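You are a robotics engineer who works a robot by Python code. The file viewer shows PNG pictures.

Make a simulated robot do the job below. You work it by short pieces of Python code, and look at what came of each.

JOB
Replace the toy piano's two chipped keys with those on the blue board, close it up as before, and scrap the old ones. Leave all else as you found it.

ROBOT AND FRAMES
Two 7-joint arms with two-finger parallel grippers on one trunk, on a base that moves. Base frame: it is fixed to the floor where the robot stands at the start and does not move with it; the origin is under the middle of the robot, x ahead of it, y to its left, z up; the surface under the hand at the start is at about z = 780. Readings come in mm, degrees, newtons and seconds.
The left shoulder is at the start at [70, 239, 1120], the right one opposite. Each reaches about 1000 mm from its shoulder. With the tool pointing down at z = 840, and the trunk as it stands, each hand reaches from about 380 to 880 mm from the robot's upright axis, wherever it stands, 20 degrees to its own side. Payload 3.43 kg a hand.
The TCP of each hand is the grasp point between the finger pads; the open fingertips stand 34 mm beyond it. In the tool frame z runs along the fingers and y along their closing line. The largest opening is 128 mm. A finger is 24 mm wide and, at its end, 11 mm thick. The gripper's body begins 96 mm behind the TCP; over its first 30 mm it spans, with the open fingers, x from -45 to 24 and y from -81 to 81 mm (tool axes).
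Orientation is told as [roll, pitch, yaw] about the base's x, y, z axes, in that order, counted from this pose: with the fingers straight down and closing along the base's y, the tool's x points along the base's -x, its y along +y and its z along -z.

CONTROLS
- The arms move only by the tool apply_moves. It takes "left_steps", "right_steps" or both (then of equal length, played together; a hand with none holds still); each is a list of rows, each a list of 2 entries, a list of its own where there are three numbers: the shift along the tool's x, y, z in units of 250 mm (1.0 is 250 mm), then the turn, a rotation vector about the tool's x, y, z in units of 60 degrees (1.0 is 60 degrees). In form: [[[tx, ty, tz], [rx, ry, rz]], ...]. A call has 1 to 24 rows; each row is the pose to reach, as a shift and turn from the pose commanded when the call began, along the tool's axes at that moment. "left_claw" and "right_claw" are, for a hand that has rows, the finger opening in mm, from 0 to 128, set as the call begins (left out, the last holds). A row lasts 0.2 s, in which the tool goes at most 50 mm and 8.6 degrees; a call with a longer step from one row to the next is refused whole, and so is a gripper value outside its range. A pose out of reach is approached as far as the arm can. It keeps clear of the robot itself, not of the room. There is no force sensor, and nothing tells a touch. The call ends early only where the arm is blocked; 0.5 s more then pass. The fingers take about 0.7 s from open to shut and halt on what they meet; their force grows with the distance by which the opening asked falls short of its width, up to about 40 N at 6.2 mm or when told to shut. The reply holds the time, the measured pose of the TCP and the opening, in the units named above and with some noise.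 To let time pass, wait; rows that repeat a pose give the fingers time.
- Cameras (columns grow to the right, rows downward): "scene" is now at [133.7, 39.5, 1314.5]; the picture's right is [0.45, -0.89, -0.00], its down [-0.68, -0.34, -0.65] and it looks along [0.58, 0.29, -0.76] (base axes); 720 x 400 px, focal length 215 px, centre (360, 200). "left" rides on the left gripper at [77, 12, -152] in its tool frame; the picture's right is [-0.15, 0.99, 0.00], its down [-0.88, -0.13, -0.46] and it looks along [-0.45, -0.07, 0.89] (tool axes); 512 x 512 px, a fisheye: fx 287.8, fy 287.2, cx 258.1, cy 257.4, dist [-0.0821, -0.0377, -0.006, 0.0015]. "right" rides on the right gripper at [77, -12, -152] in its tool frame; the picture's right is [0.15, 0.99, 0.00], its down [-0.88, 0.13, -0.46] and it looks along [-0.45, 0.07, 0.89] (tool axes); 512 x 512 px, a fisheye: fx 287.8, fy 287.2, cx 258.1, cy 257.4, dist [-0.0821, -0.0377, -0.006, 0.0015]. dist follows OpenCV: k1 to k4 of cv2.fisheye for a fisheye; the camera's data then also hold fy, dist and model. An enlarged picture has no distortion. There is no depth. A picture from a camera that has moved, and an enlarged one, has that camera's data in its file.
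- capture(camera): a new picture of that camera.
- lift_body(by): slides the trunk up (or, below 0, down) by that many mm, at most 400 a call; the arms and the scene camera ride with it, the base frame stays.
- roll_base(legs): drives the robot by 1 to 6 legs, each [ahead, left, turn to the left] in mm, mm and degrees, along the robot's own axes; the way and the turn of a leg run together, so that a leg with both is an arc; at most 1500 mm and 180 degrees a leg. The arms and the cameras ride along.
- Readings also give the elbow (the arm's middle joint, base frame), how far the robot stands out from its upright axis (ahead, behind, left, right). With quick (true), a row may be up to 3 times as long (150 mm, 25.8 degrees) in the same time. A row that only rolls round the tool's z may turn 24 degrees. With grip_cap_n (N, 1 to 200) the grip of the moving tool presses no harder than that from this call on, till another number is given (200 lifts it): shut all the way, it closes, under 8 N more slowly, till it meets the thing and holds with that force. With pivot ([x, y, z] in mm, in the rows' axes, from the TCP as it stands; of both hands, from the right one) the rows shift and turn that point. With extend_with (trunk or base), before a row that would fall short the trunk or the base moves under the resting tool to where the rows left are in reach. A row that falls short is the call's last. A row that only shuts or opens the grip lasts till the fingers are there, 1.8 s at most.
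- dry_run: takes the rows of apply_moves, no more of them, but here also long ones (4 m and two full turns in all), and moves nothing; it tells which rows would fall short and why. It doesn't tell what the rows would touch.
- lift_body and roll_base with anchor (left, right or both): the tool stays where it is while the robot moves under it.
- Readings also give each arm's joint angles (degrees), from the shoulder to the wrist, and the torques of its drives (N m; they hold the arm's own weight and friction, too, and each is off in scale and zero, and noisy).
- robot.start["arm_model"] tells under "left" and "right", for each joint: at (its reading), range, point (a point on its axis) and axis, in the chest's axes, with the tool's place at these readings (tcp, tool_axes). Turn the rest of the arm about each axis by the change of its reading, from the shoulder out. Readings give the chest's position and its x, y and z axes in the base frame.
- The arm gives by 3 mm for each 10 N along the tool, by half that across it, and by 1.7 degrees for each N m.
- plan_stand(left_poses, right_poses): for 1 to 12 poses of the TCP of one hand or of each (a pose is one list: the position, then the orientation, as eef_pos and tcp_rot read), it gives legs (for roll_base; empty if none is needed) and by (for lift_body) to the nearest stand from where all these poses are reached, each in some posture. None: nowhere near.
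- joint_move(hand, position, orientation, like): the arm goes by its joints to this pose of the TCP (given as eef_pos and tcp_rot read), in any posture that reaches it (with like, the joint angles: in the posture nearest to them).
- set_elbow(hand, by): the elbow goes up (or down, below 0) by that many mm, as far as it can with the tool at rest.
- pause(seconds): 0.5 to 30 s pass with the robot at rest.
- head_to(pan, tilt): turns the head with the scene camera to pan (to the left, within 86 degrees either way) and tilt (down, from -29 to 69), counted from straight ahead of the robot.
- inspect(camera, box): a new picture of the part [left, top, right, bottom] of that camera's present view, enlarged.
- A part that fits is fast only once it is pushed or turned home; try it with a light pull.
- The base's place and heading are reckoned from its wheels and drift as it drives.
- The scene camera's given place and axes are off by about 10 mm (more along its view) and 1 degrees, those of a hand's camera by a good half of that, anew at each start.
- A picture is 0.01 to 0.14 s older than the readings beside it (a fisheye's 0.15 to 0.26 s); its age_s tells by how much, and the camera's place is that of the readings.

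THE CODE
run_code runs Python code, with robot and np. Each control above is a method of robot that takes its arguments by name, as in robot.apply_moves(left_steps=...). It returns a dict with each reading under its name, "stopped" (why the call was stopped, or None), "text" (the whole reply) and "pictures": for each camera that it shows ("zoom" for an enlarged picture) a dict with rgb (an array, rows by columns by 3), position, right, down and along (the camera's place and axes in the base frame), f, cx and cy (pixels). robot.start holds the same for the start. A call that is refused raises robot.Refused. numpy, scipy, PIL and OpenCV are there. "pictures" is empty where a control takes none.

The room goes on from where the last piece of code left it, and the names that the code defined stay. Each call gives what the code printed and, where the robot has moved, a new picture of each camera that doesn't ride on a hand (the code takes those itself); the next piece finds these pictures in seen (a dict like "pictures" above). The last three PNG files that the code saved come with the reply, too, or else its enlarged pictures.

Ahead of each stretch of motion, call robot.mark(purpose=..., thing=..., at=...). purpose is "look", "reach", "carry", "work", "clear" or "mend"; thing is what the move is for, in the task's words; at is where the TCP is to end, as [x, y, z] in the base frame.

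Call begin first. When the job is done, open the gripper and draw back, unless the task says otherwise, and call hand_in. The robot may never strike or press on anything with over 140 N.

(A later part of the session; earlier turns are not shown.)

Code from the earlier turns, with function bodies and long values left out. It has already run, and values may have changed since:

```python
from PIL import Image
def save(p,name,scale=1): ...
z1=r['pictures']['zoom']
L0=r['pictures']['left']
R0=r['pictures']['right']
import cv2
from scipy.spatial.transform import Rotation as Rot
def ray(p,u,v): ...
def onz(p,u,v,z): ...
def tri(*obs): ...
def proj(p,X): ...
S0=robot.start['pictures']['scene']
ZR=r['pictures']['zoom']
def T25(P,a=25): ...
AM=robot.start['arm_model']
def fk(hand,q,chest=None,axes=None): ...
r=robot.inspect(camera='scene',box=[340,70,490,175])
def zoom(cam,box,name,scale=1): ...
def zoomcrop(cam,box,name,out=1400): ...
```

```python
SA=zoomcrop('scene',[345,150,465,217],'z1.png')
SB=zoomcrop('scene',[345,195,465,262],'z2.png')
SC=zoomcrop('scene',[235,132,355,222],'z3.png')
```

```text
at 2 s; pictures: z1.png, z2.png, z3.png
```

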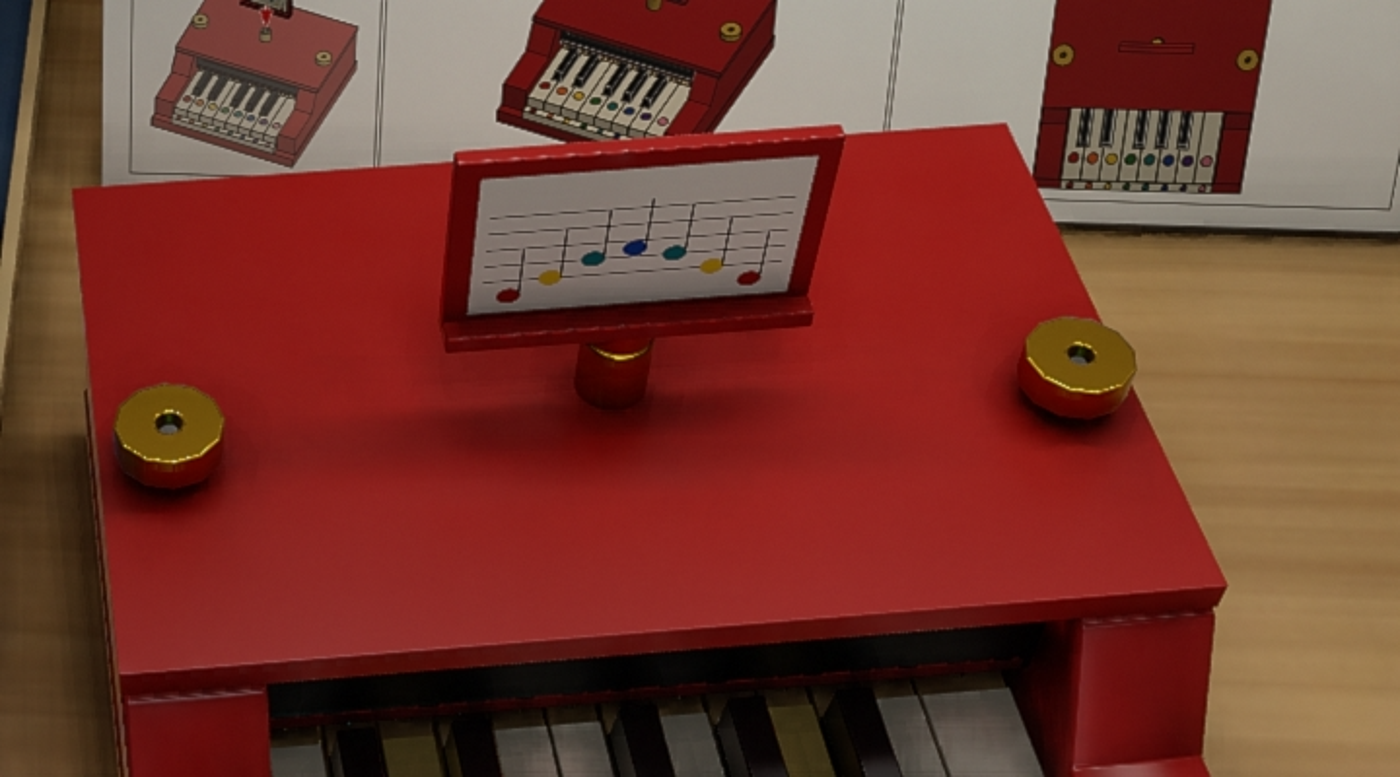

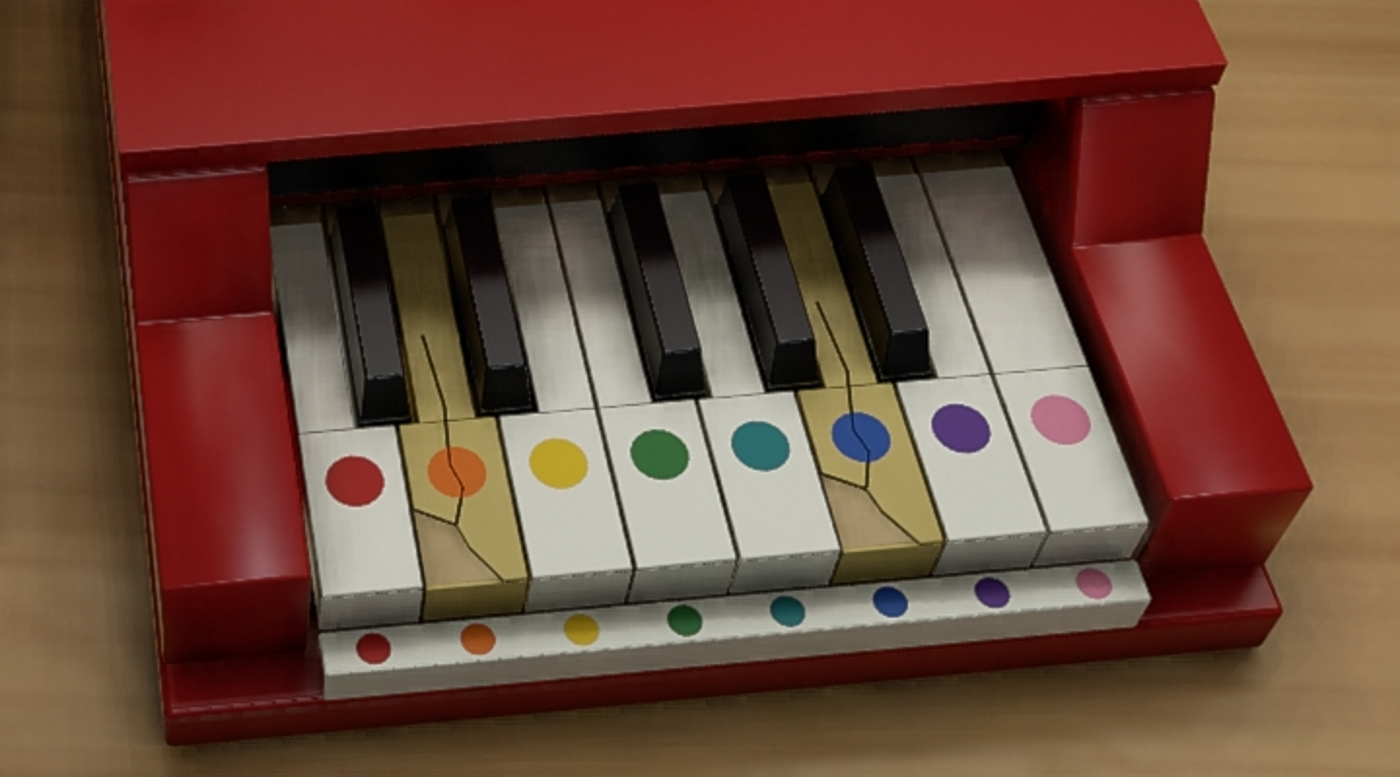

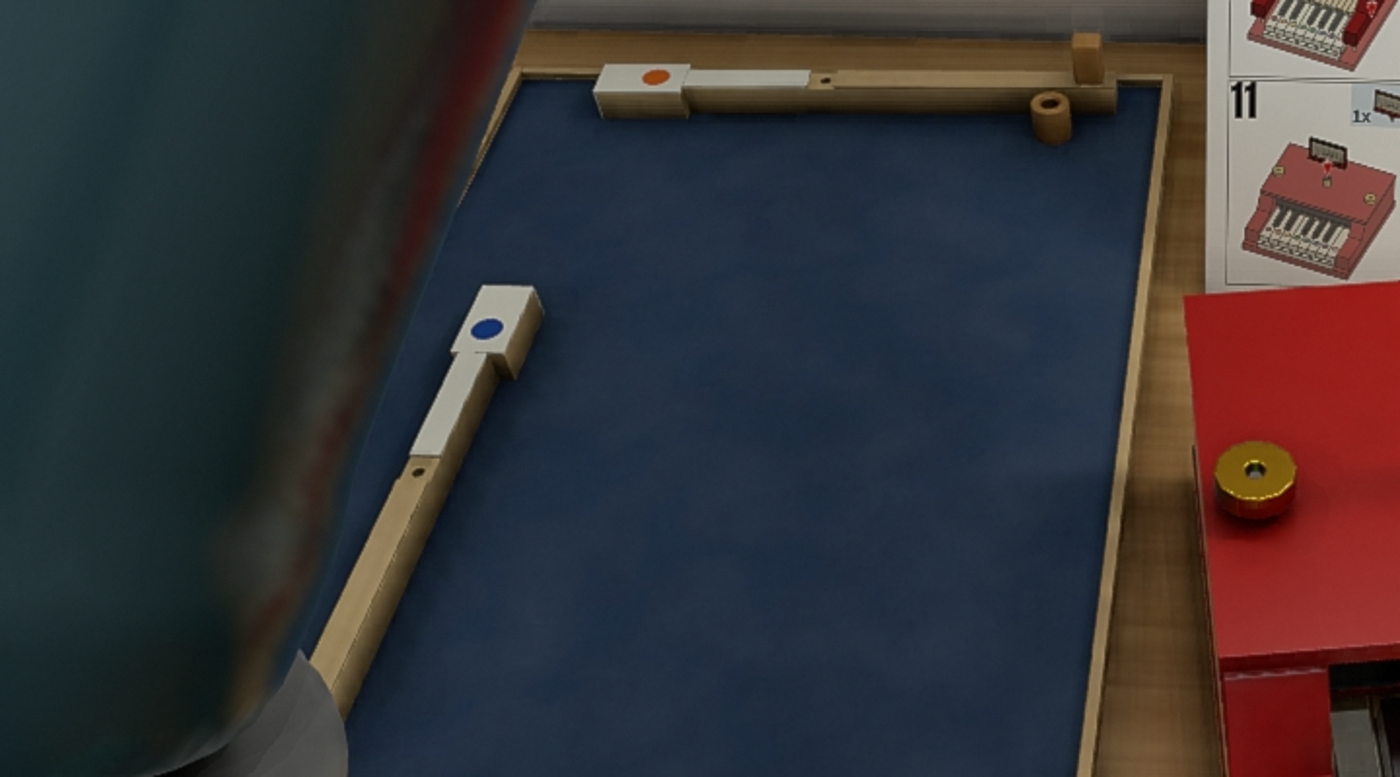

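```python
np.set_printoptions(precision=2,suppress=True)
def tile(ps,name,cols=2,scale=1):
    ims=[p['rgb'] if isinstance(p,dict) else p for p in ps]
    h=max(i.shape[0] for i in ims);w=max(i.shape[1] for i in ims);rows=(len(ims)+cols-1)//cols
    T=np.zeros((h*rows,w*cols,3),np.uint8)
    for k,i in enumerate(ims): T[(k//cols)*h:(k//cols)*h+i.shape[0],(k%cols)*w:(k%cols)*w+i.shape[1]]=i
    im=Image.fromarray(T)
    if scale!=1: im=im.resize((int(im.width*scale),int(im.height*scale)),Image.BICUBIC)
    im.save(name)
def gam(p,g=0.55): return (255*(p['rgb']/255.)**g).astype(np.uint8)
FL1=zoom('left',[115,200,200,285],None);FL2=zoom('left',[320,180,405,265],None)
FR1=zoom('right',[110,185,195,270],None);FR2=zoom('right',[320,210,405,295],None)
tile([gam(FL1),gam(FL2),gam(FR1),gam(FR2)],'z1.png',scale=1.5)
r=robot.capture(camera='left');print(r.keys())
for i in range(4):
    p=robot.capture(camera='right')['pictures']['right'];print(p['position'],[round(float(x),4) for x in p['along']])
print(robot.dry_run(left_steps=[[[0,0,0.3],[0,0,0.5]]]))
```

```text
dict_keys(['stopped', 'text', 'taken', 'pictures'])
[ 439.4  -85.6 1286.2] [0.4482, 0.0649, -0.8916]
[ 439.4  -85.6 1286.2] [0.4482, 0.0649, -0.8916]
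[ 439.4  -85.6 1286.2] [0.4482, 0.0649, -0.8916]
[ 439.4  -85.6 1286.2] [0.4482, 0.0649, -0.8916]
{'stopped': None, 'text': 'every row is in reach', 'every row is in reach': '', 'pictures': {}}
at 2 s; pictures: scene, z1.png
```

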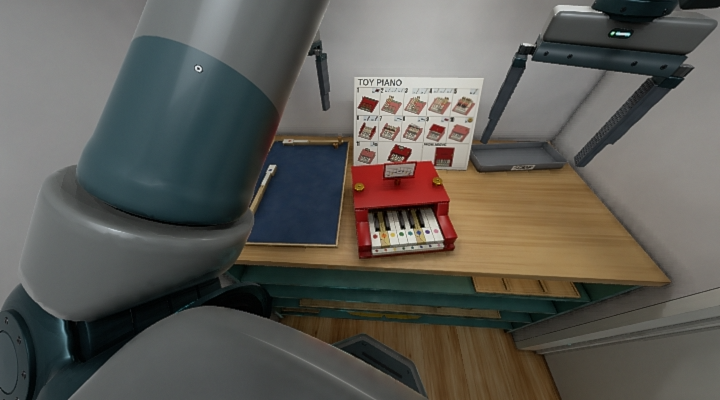

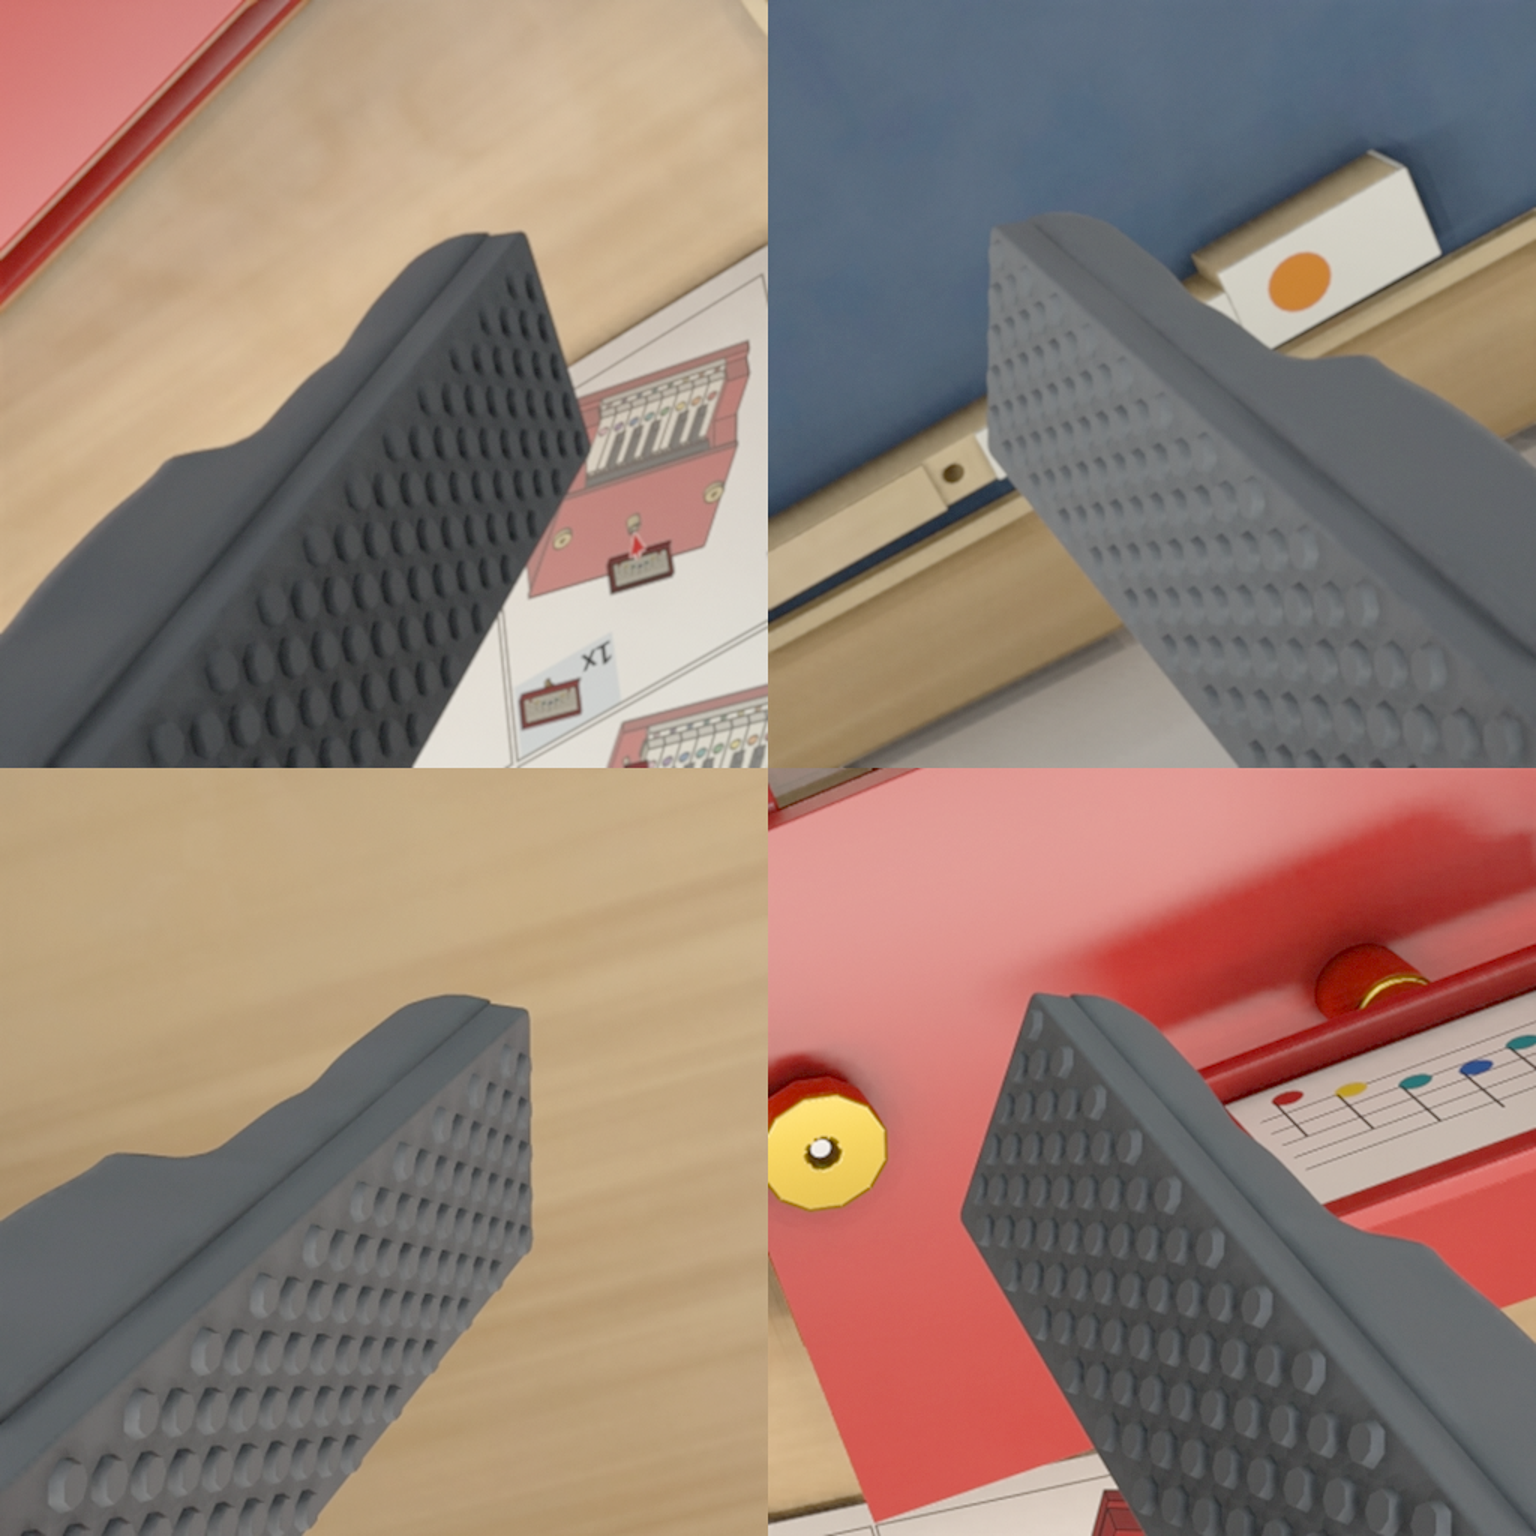

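```python
from scipy.optimize import least_squares
R0T=np.diag([-1.,1,-1])
def Rrpy(rpy): return Rot.from_euler('xyz',rpy,degrees=True).as_matrix()@R0T
def rpyR(R): return Rot.from_matrix(R@R0T).as_euler('xyz',degrees=True)
def Hm(R,t):
    T=np.eye(4);T[:3,:3]=R;T[:3,3]=t;return T
def orth(R):
    U,_,V=np.linalg.svd(R);return U@V
def camT(p): return Hm(orth(np.array([p['right'],p['down'],p['along']]).T),p['position'])
def toolT(r,h): return Hm(Rrpy(r[h+'_tcp_rot']),r[h+'_eef_pos'])
for h,p in (('left',L0),('right',R0)):
    print(np.round(np.linalg.inv(toolT(robot.start,h))@camT(p),4).tolist())
def dT(d): return Hm(Rot.from_rotvec(np.radians(d[3:])).as_matrix(),d[:3])
def Mnom(s):
    a=np.radians(27.0);b=np.radians(8.5)*s
    al=np.array([-np.sin(a)*np.cos(b),-np.sin(a)*np.sin(b),np.cos(a)]);ri=np.array([-np.sin(b),np.cos(b),0]);dn=np.cross(al,ri)
    return Hm(np.array([ri,dn,al]).T,[77,12*s,-152])
MN={'left':Mnom(1),'right':Mnom(-1)}
print(np.round(MN['left'],4).tolist())
def pj(p,T,X):
    c=(np.linalg.inv(T)@np.append(X,1))[:3]
    return np.array([p['cx']+p['f']*c[0]/c[2],p['cy']+p.get('fy',p['f'])*c[1]/c[2]])
fo={'left':[(FL1,524,233,[12,-64,34]),(FL1,590,452,[-12,-64,34]),(FL2,993-768,229,[12,64,34]),(FL2,988-768,447,[-12,64,34])],
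    'right':[(FR1,528,243,[12,-64,34]),(FR1,532,480,[-12,-64,34]),(FR2,266,226,[12,64,34]),(FR2,193,449,[-12,64,34])]}
for h in fo:
    for p,u,v,X in fo[h]: print(h,X,np.array([u,v])/1.5,pj(p,MN[h],np.array(X,float)),p['f'],p.get('fy'))
```

```text
[[-0.1489, -0.8794, -0.4522, 78.019], [0.9889, -0.1324, -0.0681, 11.4352], [0.0, -0.4573, 0.8893, -154.2286], [0.0, 0.0, 0.0, 1.0]]
[[0.1466, -0.8804, -0.451, 78.8516], [0.9892, 0.131, 0.0657, -9.0372], [0.0012, -0.4557, 0.8901, -153.0626], [0.0, 0.0, 0.0, 1.0]]
[[-0.1478, -0.8812, -0.449, 77.0], [0.989, -0.1317, -0.0671, 12.0], [0.0, -0.454, 0.891, -152.0], [0.0, 0.0, 0.0, 1.0]]
left [12, -64, 34] [349.33 155.33] [340.63 220.63] 1401.2 None
left [-12, -64, 34] [393.33 301.33] [387.69 367.36] 1401.2 None
left [12, 64, 34] [150.   152.67] [133.15 210.74] 1336.5 None
left [-12, 64, 34] [146.67 298.  ] [133.89 363.18] 1336.5 None
right [12, -64, 34] [352. 162.] [384.33 182.88] 1341.9 None
right [-12, -64, 34] [354.67 320.  ] [383.59 335.94] 1341.9 None
right [12, 64, 34] [177.33 150.67] [151.33 164.13] 1395.3 None
right [-12, 64, 34] [128.67 299.33] [104.47 310.25] 1395.3 None
at 2 s; pictures: none, as the robot has not moved
```

```python
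rs=robot.pause(seconds=0.5) if False else None
pl=robot.capture(camera='left')['pictures']['left']
TLnow=Hm(Rrpy([0,0.2,0.1]),[592.1,451.9,1071.0]);TRnow=Hm(Rrpy([0,0.2,-0.1]),[517.7,-76.7,1132.9])
print(np.round(np.linalg.inv(TLnow)@camT(pl),4).tolist())
print(np.round(np.linalg.inv(TRnow)@camT(FR1),4).tolist())
D={}
for h in fo:
    def res(d):
        o=[]
        for p,u,v,X in fo[h]: o+=list((pj(p,MN[h]@dT(d),np.array(X,float))-np.array([u,v])/1.5)/2.0)
        return np.r_[o,d[:3]/6,d[3:]/0.6]
    s=least_squares(res,np.zeros(6));D[h]=s.x;print(h,s.x,s.fun[:8]*2,(MN[h]@dT(s.x))[:3,3])
G1=zoom('right',[40,180,200,340],None);G2=zoom('right',[320,200,480,360],None)
G3=zoom('left',[50,190,210,350],None);G4=zoom('left',[320,170,480,330],None)
tile([gam(G3),gam(G4),gam(G1),gam(G2)],'z1.png',scale=1.5)
```

```text
[[-0.149, -0.8797, -0.4515, 77.9199], [0.9888, -0.1328, -0.0676, 11.3351], [-0.0005, -0.4566, 0.8897, -154.4289], [0.0, 0.0, 0.0, 1.0]]
[[0.1464, -0.8803, -0.4512, 78.819], [0.9892, 0.1308, 0.0657, -9.0366], [0.0012, -0.456, 0.89, -153.0258], [0.0, 0.0, 0.0, 1.0]]
left [-2.93  6.31  0.95 -0.82  0.38 -0.23] [-0.58 -2.25  2.03  2.27 -1.44 -5.06  0.05  5.57] [  71.45    8.2  -154.02]
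right [ 0.9  -0.66 11.69 -0.55 -0.17  0.06] [ 1.05 -2.45  0.25  2.85  0.59 -3.28 -1.98  3.2 ] [  72.46  -10.41 -141.28]
at 2 s; pictures: z1.png
```

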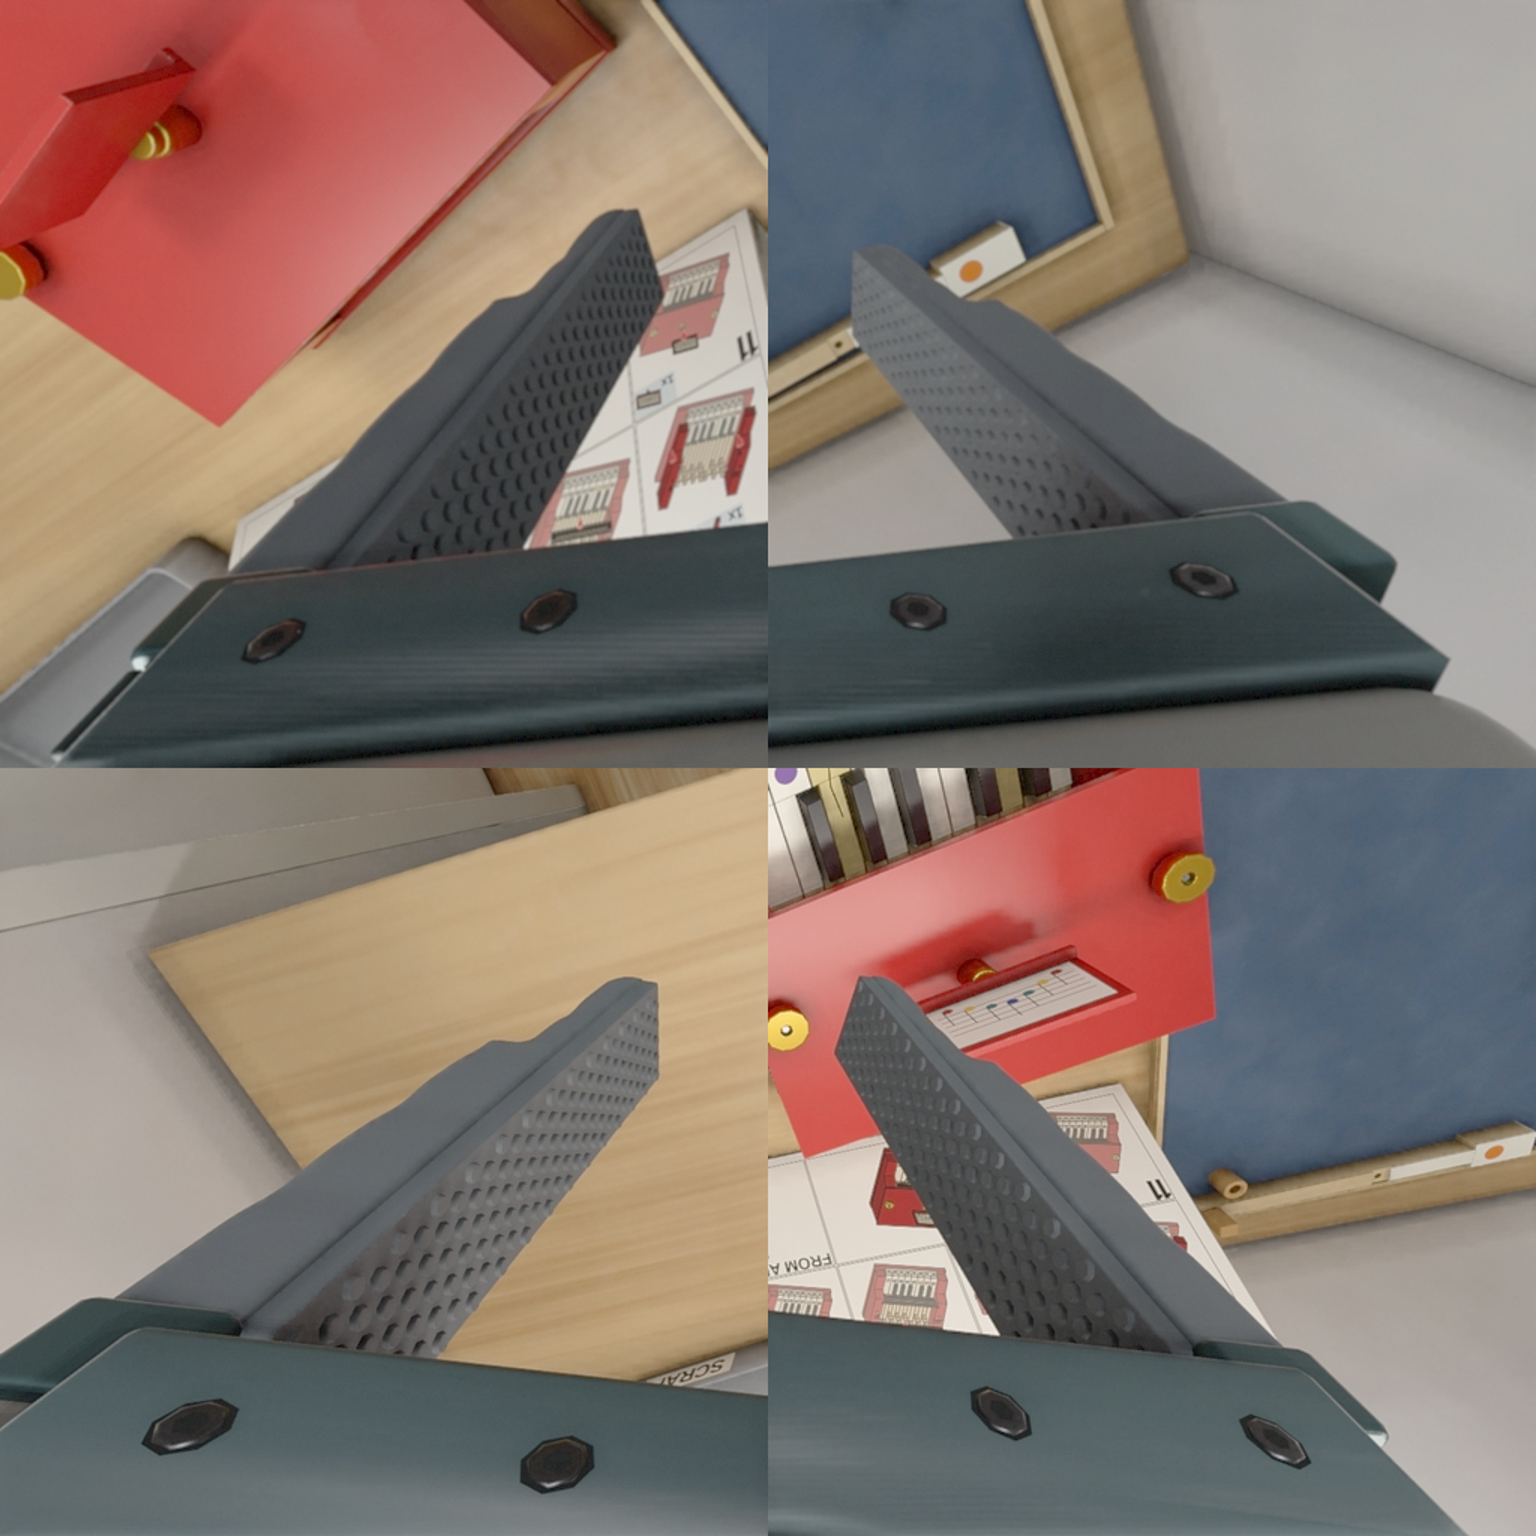

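```python
MG={'left':Hm(orth(((np.linalg.inv(TLnow)@camT(pl))+(np.linalg.inv(toolT(robot.start,'left'))@camT(L0)))[:3,:3]/2),[77.97,11.38,-154.33]),
    'right':Hm(orth(((np.linalg.inv(TRnow)@camT(FR1))+(np.linalg.inv(toolT(robot.start,'right'))@camT(R0)))[:3,:3]/2),[78.83,-9.04,-153.04])}
D['scene']=np.zeros(6)
def zoom(cam,box,name=None,scale=1):
    r=robot.inspect(camera=cam,box=[float(b) for b in box]); p=r['pictures']['zoom']; p['cam']=cam
    if name: save(p,name,scale)
    return p
def cap(cam):
    p=robot.capture(camera=cam)['pictures'][cam];p['cam']=cam;return p
for p in (FL1,FL2,G3,G4,L0): p['cam']='left'
for p in (FR1,FR2,G1,G2,R0,ZR): p['cam']='right'
for p in (SA,SB,SC,z1,S0): p['cam']='scene'
def toolOf(p): return camT(p)@np.linalg.inv(MG[p['cam']])
def trueT(p,Dd=None):
    Dd=Dd or D;c=p['cam']
    if c=='scene': return camT(p)@dT(Dd[c])
    return toolOf(p)@MN[c]@dT(Dd[c])
def fix(p):
    T=trueT(p);q=dict(p);q.update(position=T[:3,3],right=T[:3,0],down=T[:3,1],along=T[:3,2]);return q
def PJ(p,X): return proj(fix(p),X)
def ONZ(p,u,v,z): return onz(fix(p),u,v,z)
def TRI(*obs): return tri(*[(fix(p),u,v) for p,u,v in obs])
def zat(cam,X,half,name=None,scale=1):
    p=cap(cam);u,v=PJ(p,X);W,H=p['rgb'].shape[1],p['rgb'].shape[0]
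    hx=half*(W/H);u=np.clip(u,hx,W-hx);v=np.clip(v,half,H-half)
    return zoom(cam,[u-hx,v-half,u+hx,v+half],name,scale)
def blob(p,u,v,R=40,show=None):
    im=cv2.GaussianBlur(p['rgb'].astype(np.float32),(0,0),0.7);H,W=im.shape[:2]
    u,v=int(round(u)),int(round(v))
    if not(2<u<W-3 and 2<v<H-3): return None
    x0,y0=max(u-R,0),max(v-R,0);sub=im[y0:v+R,x0:u+R]
    c=np.median(im[v-1:v+2,u-1:u+2].reshape(-1,3),0);d=np.linalg.norm(sub-c,axis=2)
    n,lab=cv2.connectedComponents((d<28).astype(np.uint8));l=lab[v-y0,u-x0]
    if l==0: return None
    m=(lab==l).astype(np.uint8);ring=cv2.dilate(m,np.ones((9,9)))-cv2.dilate(m,np.ones((5,5)))
    if not ring.any(): return None
    bg=np.median(d[ring>0]);m2=((d<bg/2)&(cv2.dilate(m,np.ones((7,7)))>0)).astype(np.uint8)
    cs,_=cv2.findContours(m2,cv2.RETR_EXTERNAL,cv2.CHAIN_APPROX_NONE);cn=max(cs,key=cv2.contourArea);f=np.zeros_like(m2);cv2.drawContours(f,[cn],-1,1,-1)
    ys,xs=np.nonzero(f)
    if xs.min()==0 or ys.min()==0 or xs.max()==f.shape[1]-1 or ys.max()==f.shape[0]-1: return None
    return xs.mean()+x0+0.5,ys.mean()+y0+0.5,len(xs)
KL=zoom('left',[20,95,110,215]);KR=zoom('right',[285,100,415,230]);
tile([KL,KR],'z1.png',scale=1.5)
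BL1=zoom('left',[255,0,375,130]);BL2=zoom('left',[260,170,410,290]);BR1=zoom('right',[420,250,505,335]);NL=zoom('left',[20,110,170,290])
tile([BL1,BL2,BR1,NL],'z2.png',scale=1.5)
```

```text
at 2 s; pictures: z1.png, z2.png
```

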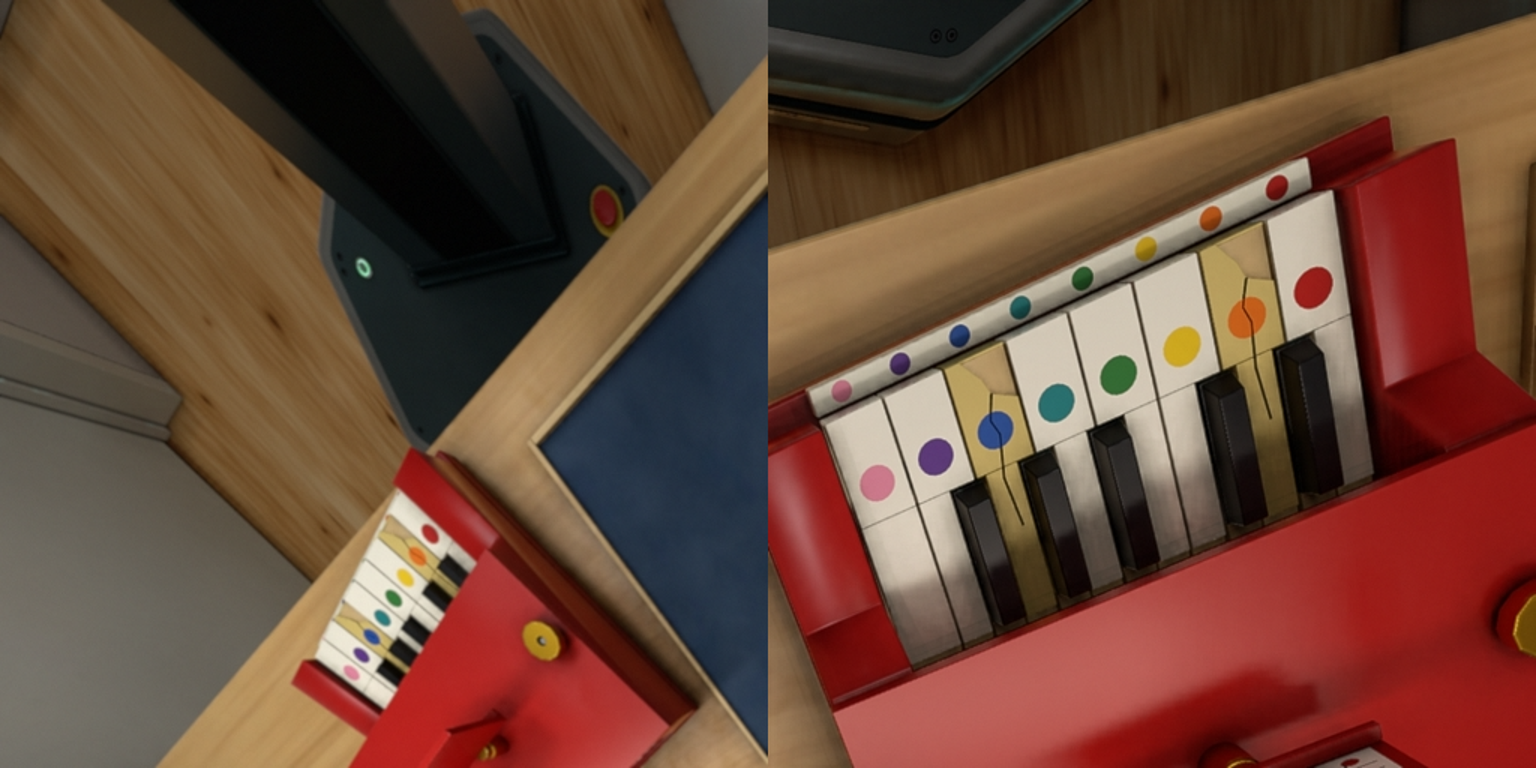

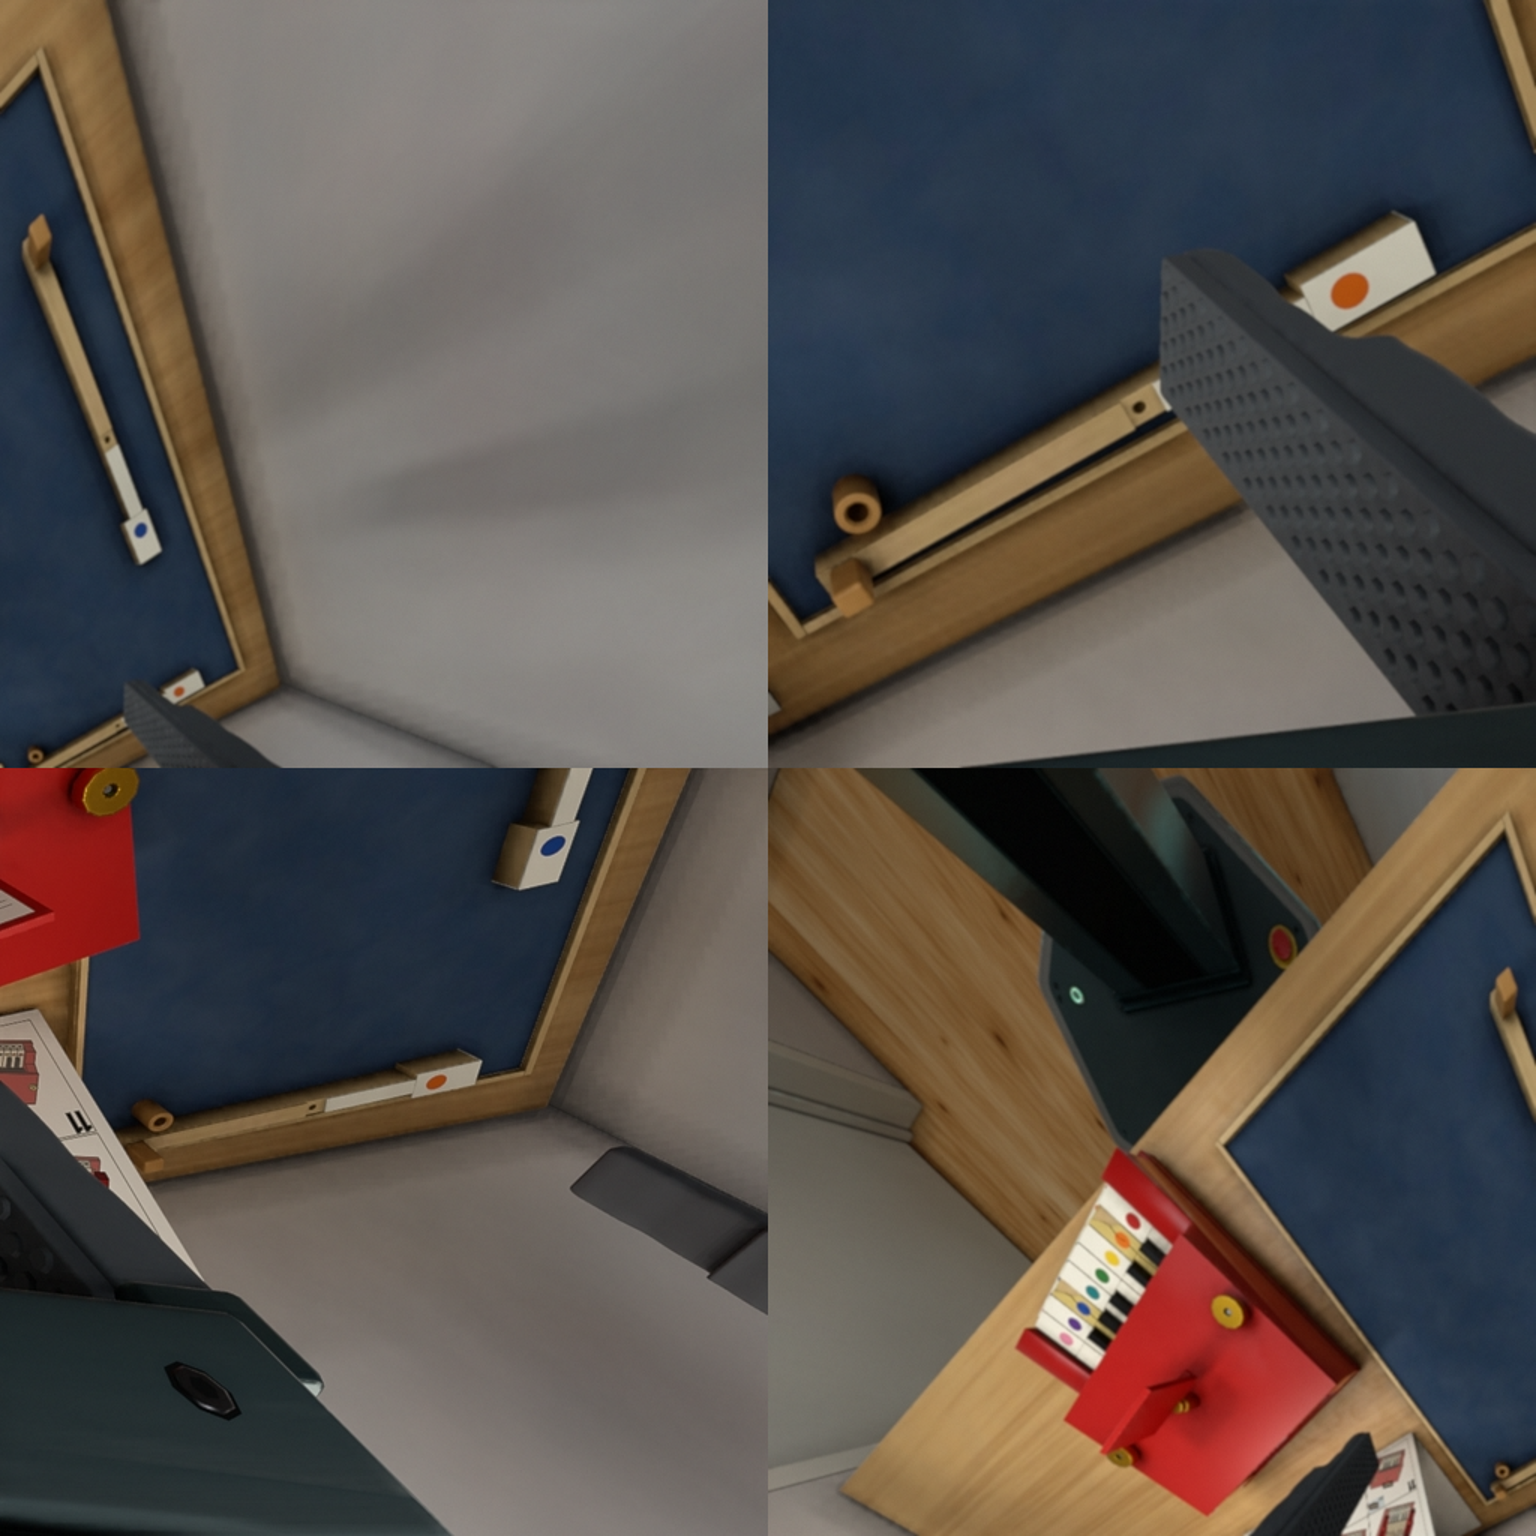

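```python
OBS=[]  # (pic,u,v,name,sigma)
def add(p,pts,s=1.5,off=(0,0),auto=False,sig=1.0):
    for n,(u,v) in pts.items():
        u,v=(u-off[0])/s,(v-off[1])/s;sg=sig
        if auto:
            b=blob(p,u,v)
            if b and np.hypot(b[0]-u,b[1]-v)<2.5: u,v=b[:2];sg=0.5
            else: print('manual',n,b)
        OBS.append((strip(p),u,v,n,sg))
def strip(p): return {k:v for k,v in p.items() if k!='rgb'}
s=1400/720
add(SA,dict(lBL=(73,188),lBR=(1006,123),lFL=(121,675),lFR=(1227,586),nL=(169,421),nR=(1080,353)),s)
add(SB,dict(k0=(355,481),k2=(558,463),k3=(660,454),k4=(760,445),k6=(961,428),k7=(1061,419),s0=(373,648),s1=(478,639),s2=(581,630),s3=(684,620),s4=(787,611),s5=(890,602),s6=(992,592),s7=(1093,583)),s,auto=True)
add(SC,dict(od=(655,77),bd=(487,329)),s,auto=True);add(SC,dict(oh=(826,80),hold=(1050,102),bh=(418,471)),s)
add(KR,dict(k7=(877,483),k6=(935,457),k4=(1056,403),k3=(1118,374),k2=(1182,346),k0=(1313,287),s7=(841,391),s6=(900,363),s5=(959,335),s4=(1020,307),s3=(1082,278),s2=(1145,248),s1=(1210,218),s0=(1276,187)),1.5,(768,0),auto=True)
add(KR,dict(lFR=(833,713)),1.5,(768,0))
add(G2,dict(nL=(1188,878),nR=(786,1029),lBL=(1215,1018),lBR=(806,1158)),1.5,(768,768))
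add(BR1,dict(bd=(553,846),od=(436,1082)),1.5,(0,768),auto=True);add(BR1,dict(oh=(313,1107),hold=(160,1121),lBL=(140,938)),1.5,(0,768))
add(KL,dict(k0=(430,533),k2=(405,577),k3=(393,598),k4=(382,618),k6=(361,655),k7=(351,673)),auto=True);add(KL,dict(nL=(541,641)))
add(G3,dict(lBR=(220,427)));add(BL2,dict(od=(1350,291)),1.5,(768,0),auto=True);add(BL2,dict(oh=(1139,407),hold=(857,511)),1.5,(768,0))
add(BL1,dict(bd=(141,530),bh=(107,439)))
SCR=[(G3,274,641,-1,1),(G3,548,610,-1,0),(G4,918-768,610,1,0),(G4,1204-768,580,1,1),(G1,190,1426-768,-1,1),(G1,557,1464-768,-1,0),(G2,1001-768,1413-768,1,0),(G2,1274-768,1441-768,1,1)]
EDG=[(G3,524,549,-1),(G4,1018-768,538,1),(G1,438,1359-768,-1),(G2,1000-768,1336-768,1)]
LM={}
def BA(verbose=True,posesig=(0.3,0.08)):
    global GP
    names=sorted({o[3] for o in OBS});names=[n for n in names if len({tuple(np.round(o[0]['position']/8)) for o in OBS if o[3]==n})>1]
    ob=[o for o in OBS if o[3] in names]
    views=sorted({(o[0]['cam'],)+tuple(np.round(o[0]['position'],1)) for o in ob})
    X0=[LM[n] if n in LM else TRI(*[(o[0],o[1],o[2]) for o in ob if o[3]==n])[0] for n in names]
    cams=['left','right','scene'];ni=np.array([names.index(o[3]) for o in ob]);vi=np.array([views.index((o[0]['cam'],)+tuple(np.round(o[0]['position'],1))) for o in ob])
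    Tb=[None]*len(views)
    for o,k in zip(ob,vi): Tb[k]=camT(o[0]) if o[0]['cam']=='scene' else toolOf(o[0])
    F=np.array([[o[0]['f'],o[0]['cx'],o[0]['cy'],o[1],o[2],o[4]] for o in ob]);nv=len(views)
    x0=np.r_[D['left'],D['right'],D['scene'],GP,np.zeros(6*nv),np.ravel(X0)]
    def res(x,parts=False):
        Dd={c:x[6*i:6*i+6] for i,c in enumerate(cams)};g=x[18:24];V=x[24:24+6*nv].reshape(-1,6);X=x[24+6*nv:].reshape(-1,3)
        Mt={c:(MN[c]@dT(Dd[c]) if c!='scene' else dT(Dd[c])) for c in cams}
        Ti=np.array([np.linalg.inv(Tb[k]@dT(V[k])@Mt[views[k][0]]) for k in range(nv)])
        c=np.einsum('nij,nj->ni',Ti[vi,:3,:3],X[ni])+Ti[vi,:3,3]
        e=np.c_[F[:,1]+F[:,0]*c[:,0]/c[:,2]-F[:,3],F[:,2]+F[:,0]*c[:,1]/c[:,2]-F[:,4]]
        fr=[]
        for h in fo:
            for p,u,v,P in fo[h]: fr+=list((pj(p,Mt[h],np.array([np.sign(P[0])*g[0],np.sign(P[1])*g[1],34.]))-np.array([u,v])/1.5)/2.0)
        for p,u,v,sg,k in SCR: fr+=list((pj(p,Mt[p['cam']],np.array([g[2],sg*g[3+k],g[5]]))-np.array([u,v])/1.5)/1.5)
        for p,u,v,sg in EDG:
            a=pj(p,Mt[p['cam']],np.array([-g[0],sg*g[1],34.]));b=pj(p,Mt[p['cam']],np.array([-g[0],sg*g[1],-30.]));t=(b-a)/np.linalg.norm(b-a);w=np.array([u,v])/1.5-a
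            fr.append((t[0]*w[1]-t[1]*w[0])/3)
        pr=np.r_[x[0:3]/6,x[3:6]/.6,x[6:9]/6,x[9:12]/.6,x[12:15]/10,x[15:18]/1,(g[0]-12)/.7,(g[1]-64.3)/.5,(V[:,:3]/posesig[0]).ravel(),(V[:,3:]/posesig[1]).ravel()]
        if parts: return e,np.array(fr),V,X
        return np.r_[(e/F[:,5:6]).ravel(),fr,pr]
    s=least_squares(res,x0,loss='soft_l1',f_scale=2.0);e,fr,V,X=res(s.x,True)
    for i,c in enumerate(cams): D[c]=s.x[6*i:6*i+6]
    GP=s.x[18:24]
    for n,P in zip(names,X): LM[n]=P
    if verbose:
        C=np.sqrt(np.diag(np.linalg.pinv(s.jac.T@s.jac)))
        for i,c in enumerate(cams): print(c,D[c],'+-',C[6*i:6*i+6])
        print('grip',GP,'fr',np.round(fr,1));print('rms',np.sqrt((e**2).mean()),'Vmax',np.abs(V).max(0))
        for o,ee in zip(ob,e):
            if np.hypot(*ee)>2.5*max(o[4],.7): print('  out',o[0]['cam'],o[3],ee)
GP=np.array([12,64.3,15,35,65,-90.])
BA()
for n in LM: print(n,LM[n],T25(LM[n]))
```

```text
left [-3.52  5.92 -0.13 -0.98  0.53 -0.22] +- [0.33 0.89 1.51 0.26 0.1  0.08]
right [ 1.16  1.16 10.89 -0.04 -0.23  0.03] +- [0.38 0.81 1.43 0.24 0.11 0.07]
scene [-0.26 -0.72 -8.76  0.03 -0.63  0.45] +- [1.71 2.53 1.77 0.27 0.17 0.16]
grip [  11.54   64.41   23.22   29.02   52.88 -104.04] fr [-0.1  0.4  0.3 -0.6 -0.3 -0.8  0.3  1.   0.3  0.2 -0.3 -0.5 -0.   0.1
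 -0.1  0.3 -0.1  0.3  0.1  0.6  0.2 -0.2 -0.1 -0.8  0.3 -0.  -0.1 -0.1
 -0.3 -0.   0.3  0.2 -0.2 -0.6 -0.6  0.2]
rms 0.24592278252410354 Vmax [0.01 0.01 0.02 0.04 0.01 0.02]
bd [501.01 601.94 800.6 ] [708.46 333.8  800.6 ]
bh [425.1  568.4  801.14] [625.49 335.49 801.14]
hold [740.12 469.96 801.87] [869.39 113.14 801.87]
k0 [405.6  141.76 824.19] [427.51 -42.94 824.19]
k2 [430.68 101.84 824.22] [433.37 -89.71 824.22]
k3 [443.24  81.97 824.1 ] [ 436.35 -113.03  824.1 ]
k4 [455.76  62.06 824.02] [ 439.29 -136.37  824.02]
k6 [480.92  22.23 823.87] [ 445.26 -183.1   823.87]
k7 [493.49   2.19 823.85] [ 448.18 -206.57  823.85]
lBL [576.29 305.06 873.17] [651.22  32.93 873.17]
lBR [714.81  85.79 872.12] [ 684.09 -224.34  872.12]
lFR [572.3   -4.61 871.5 ] [ 516.73 -246.04  871.5 ]
nL [497.36 234.9  887.15] [550.04   2.7  887.15]
nR [616.84  44.62 886.77] [ 577.9  -220.25  886.77]
od [677.59 654.7  800.19] [890.8  306.99 800.19]
oh [712.57 579.94 799.18] [890.9  224.46 799.18]
s0 [376.35 123.26 810.55] [393.18 -47.34 810.55]
s1 [388.51 103.06 810.28] [395.66 -70.79 810.28]
s2 [401.03  83.27 810.73] [398.65 -94.02 810.73]
s3 [414.27  63.72 809.92] [ 402.38 -117.33  809.92]
s4 [426.51  43.7  810.05] [ 405.02 -140.64  810.05]
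s5 [438.73  23.49 809.85] [ 407.55 -164.13  809.85]
s6 [452.11   4.08 809.61] [ 411.47 -187.37  809.61]
s7 [464.94 -16.   809.17] [ 414.62 -210.99  809.17]
at 2 s; pictures: none, as the robot has not moved
```

```python
PO=(LM['nL']+LM['nR'])/2;PA=32.17
def PF(P):
    a=np.radians(PA);d=np.array(P,float)-PO;return np.array([d[0]*np.cos(a)+d[1]*np.sin(a),-d[0]*np.sin(a)+d[1]*np.cos(a),P[2]])
def PW(a_,b_,z):
    a=np.radians(PA);return np.array([PO[0]+a_*np.cos(a)-b_*np.sin(a),PO[1]+a_*np.sin(a)+b_*np.cos(a),z])
def TW(u,v,z):
    a=np.radians(25);return np.array([u*np.cos(a)-v*np.sin(a),u*np.sin(a)+v*np.cos(a),z])
A1=zat('left',PW(20,0,915),28);A2=zat('right',PW(20,0,915),43);A3=zat('scene',PW(20,0,915),18)
tile([A1,A2],'z1.png',scale=1.5);save(A3,'z2.png',2)
A4=zoom('scene',[310,65,400,175]);save(A4,'z3.png',2)
```

```text
at 2 s; pictures: z1.png, z2.png, z3.png
```

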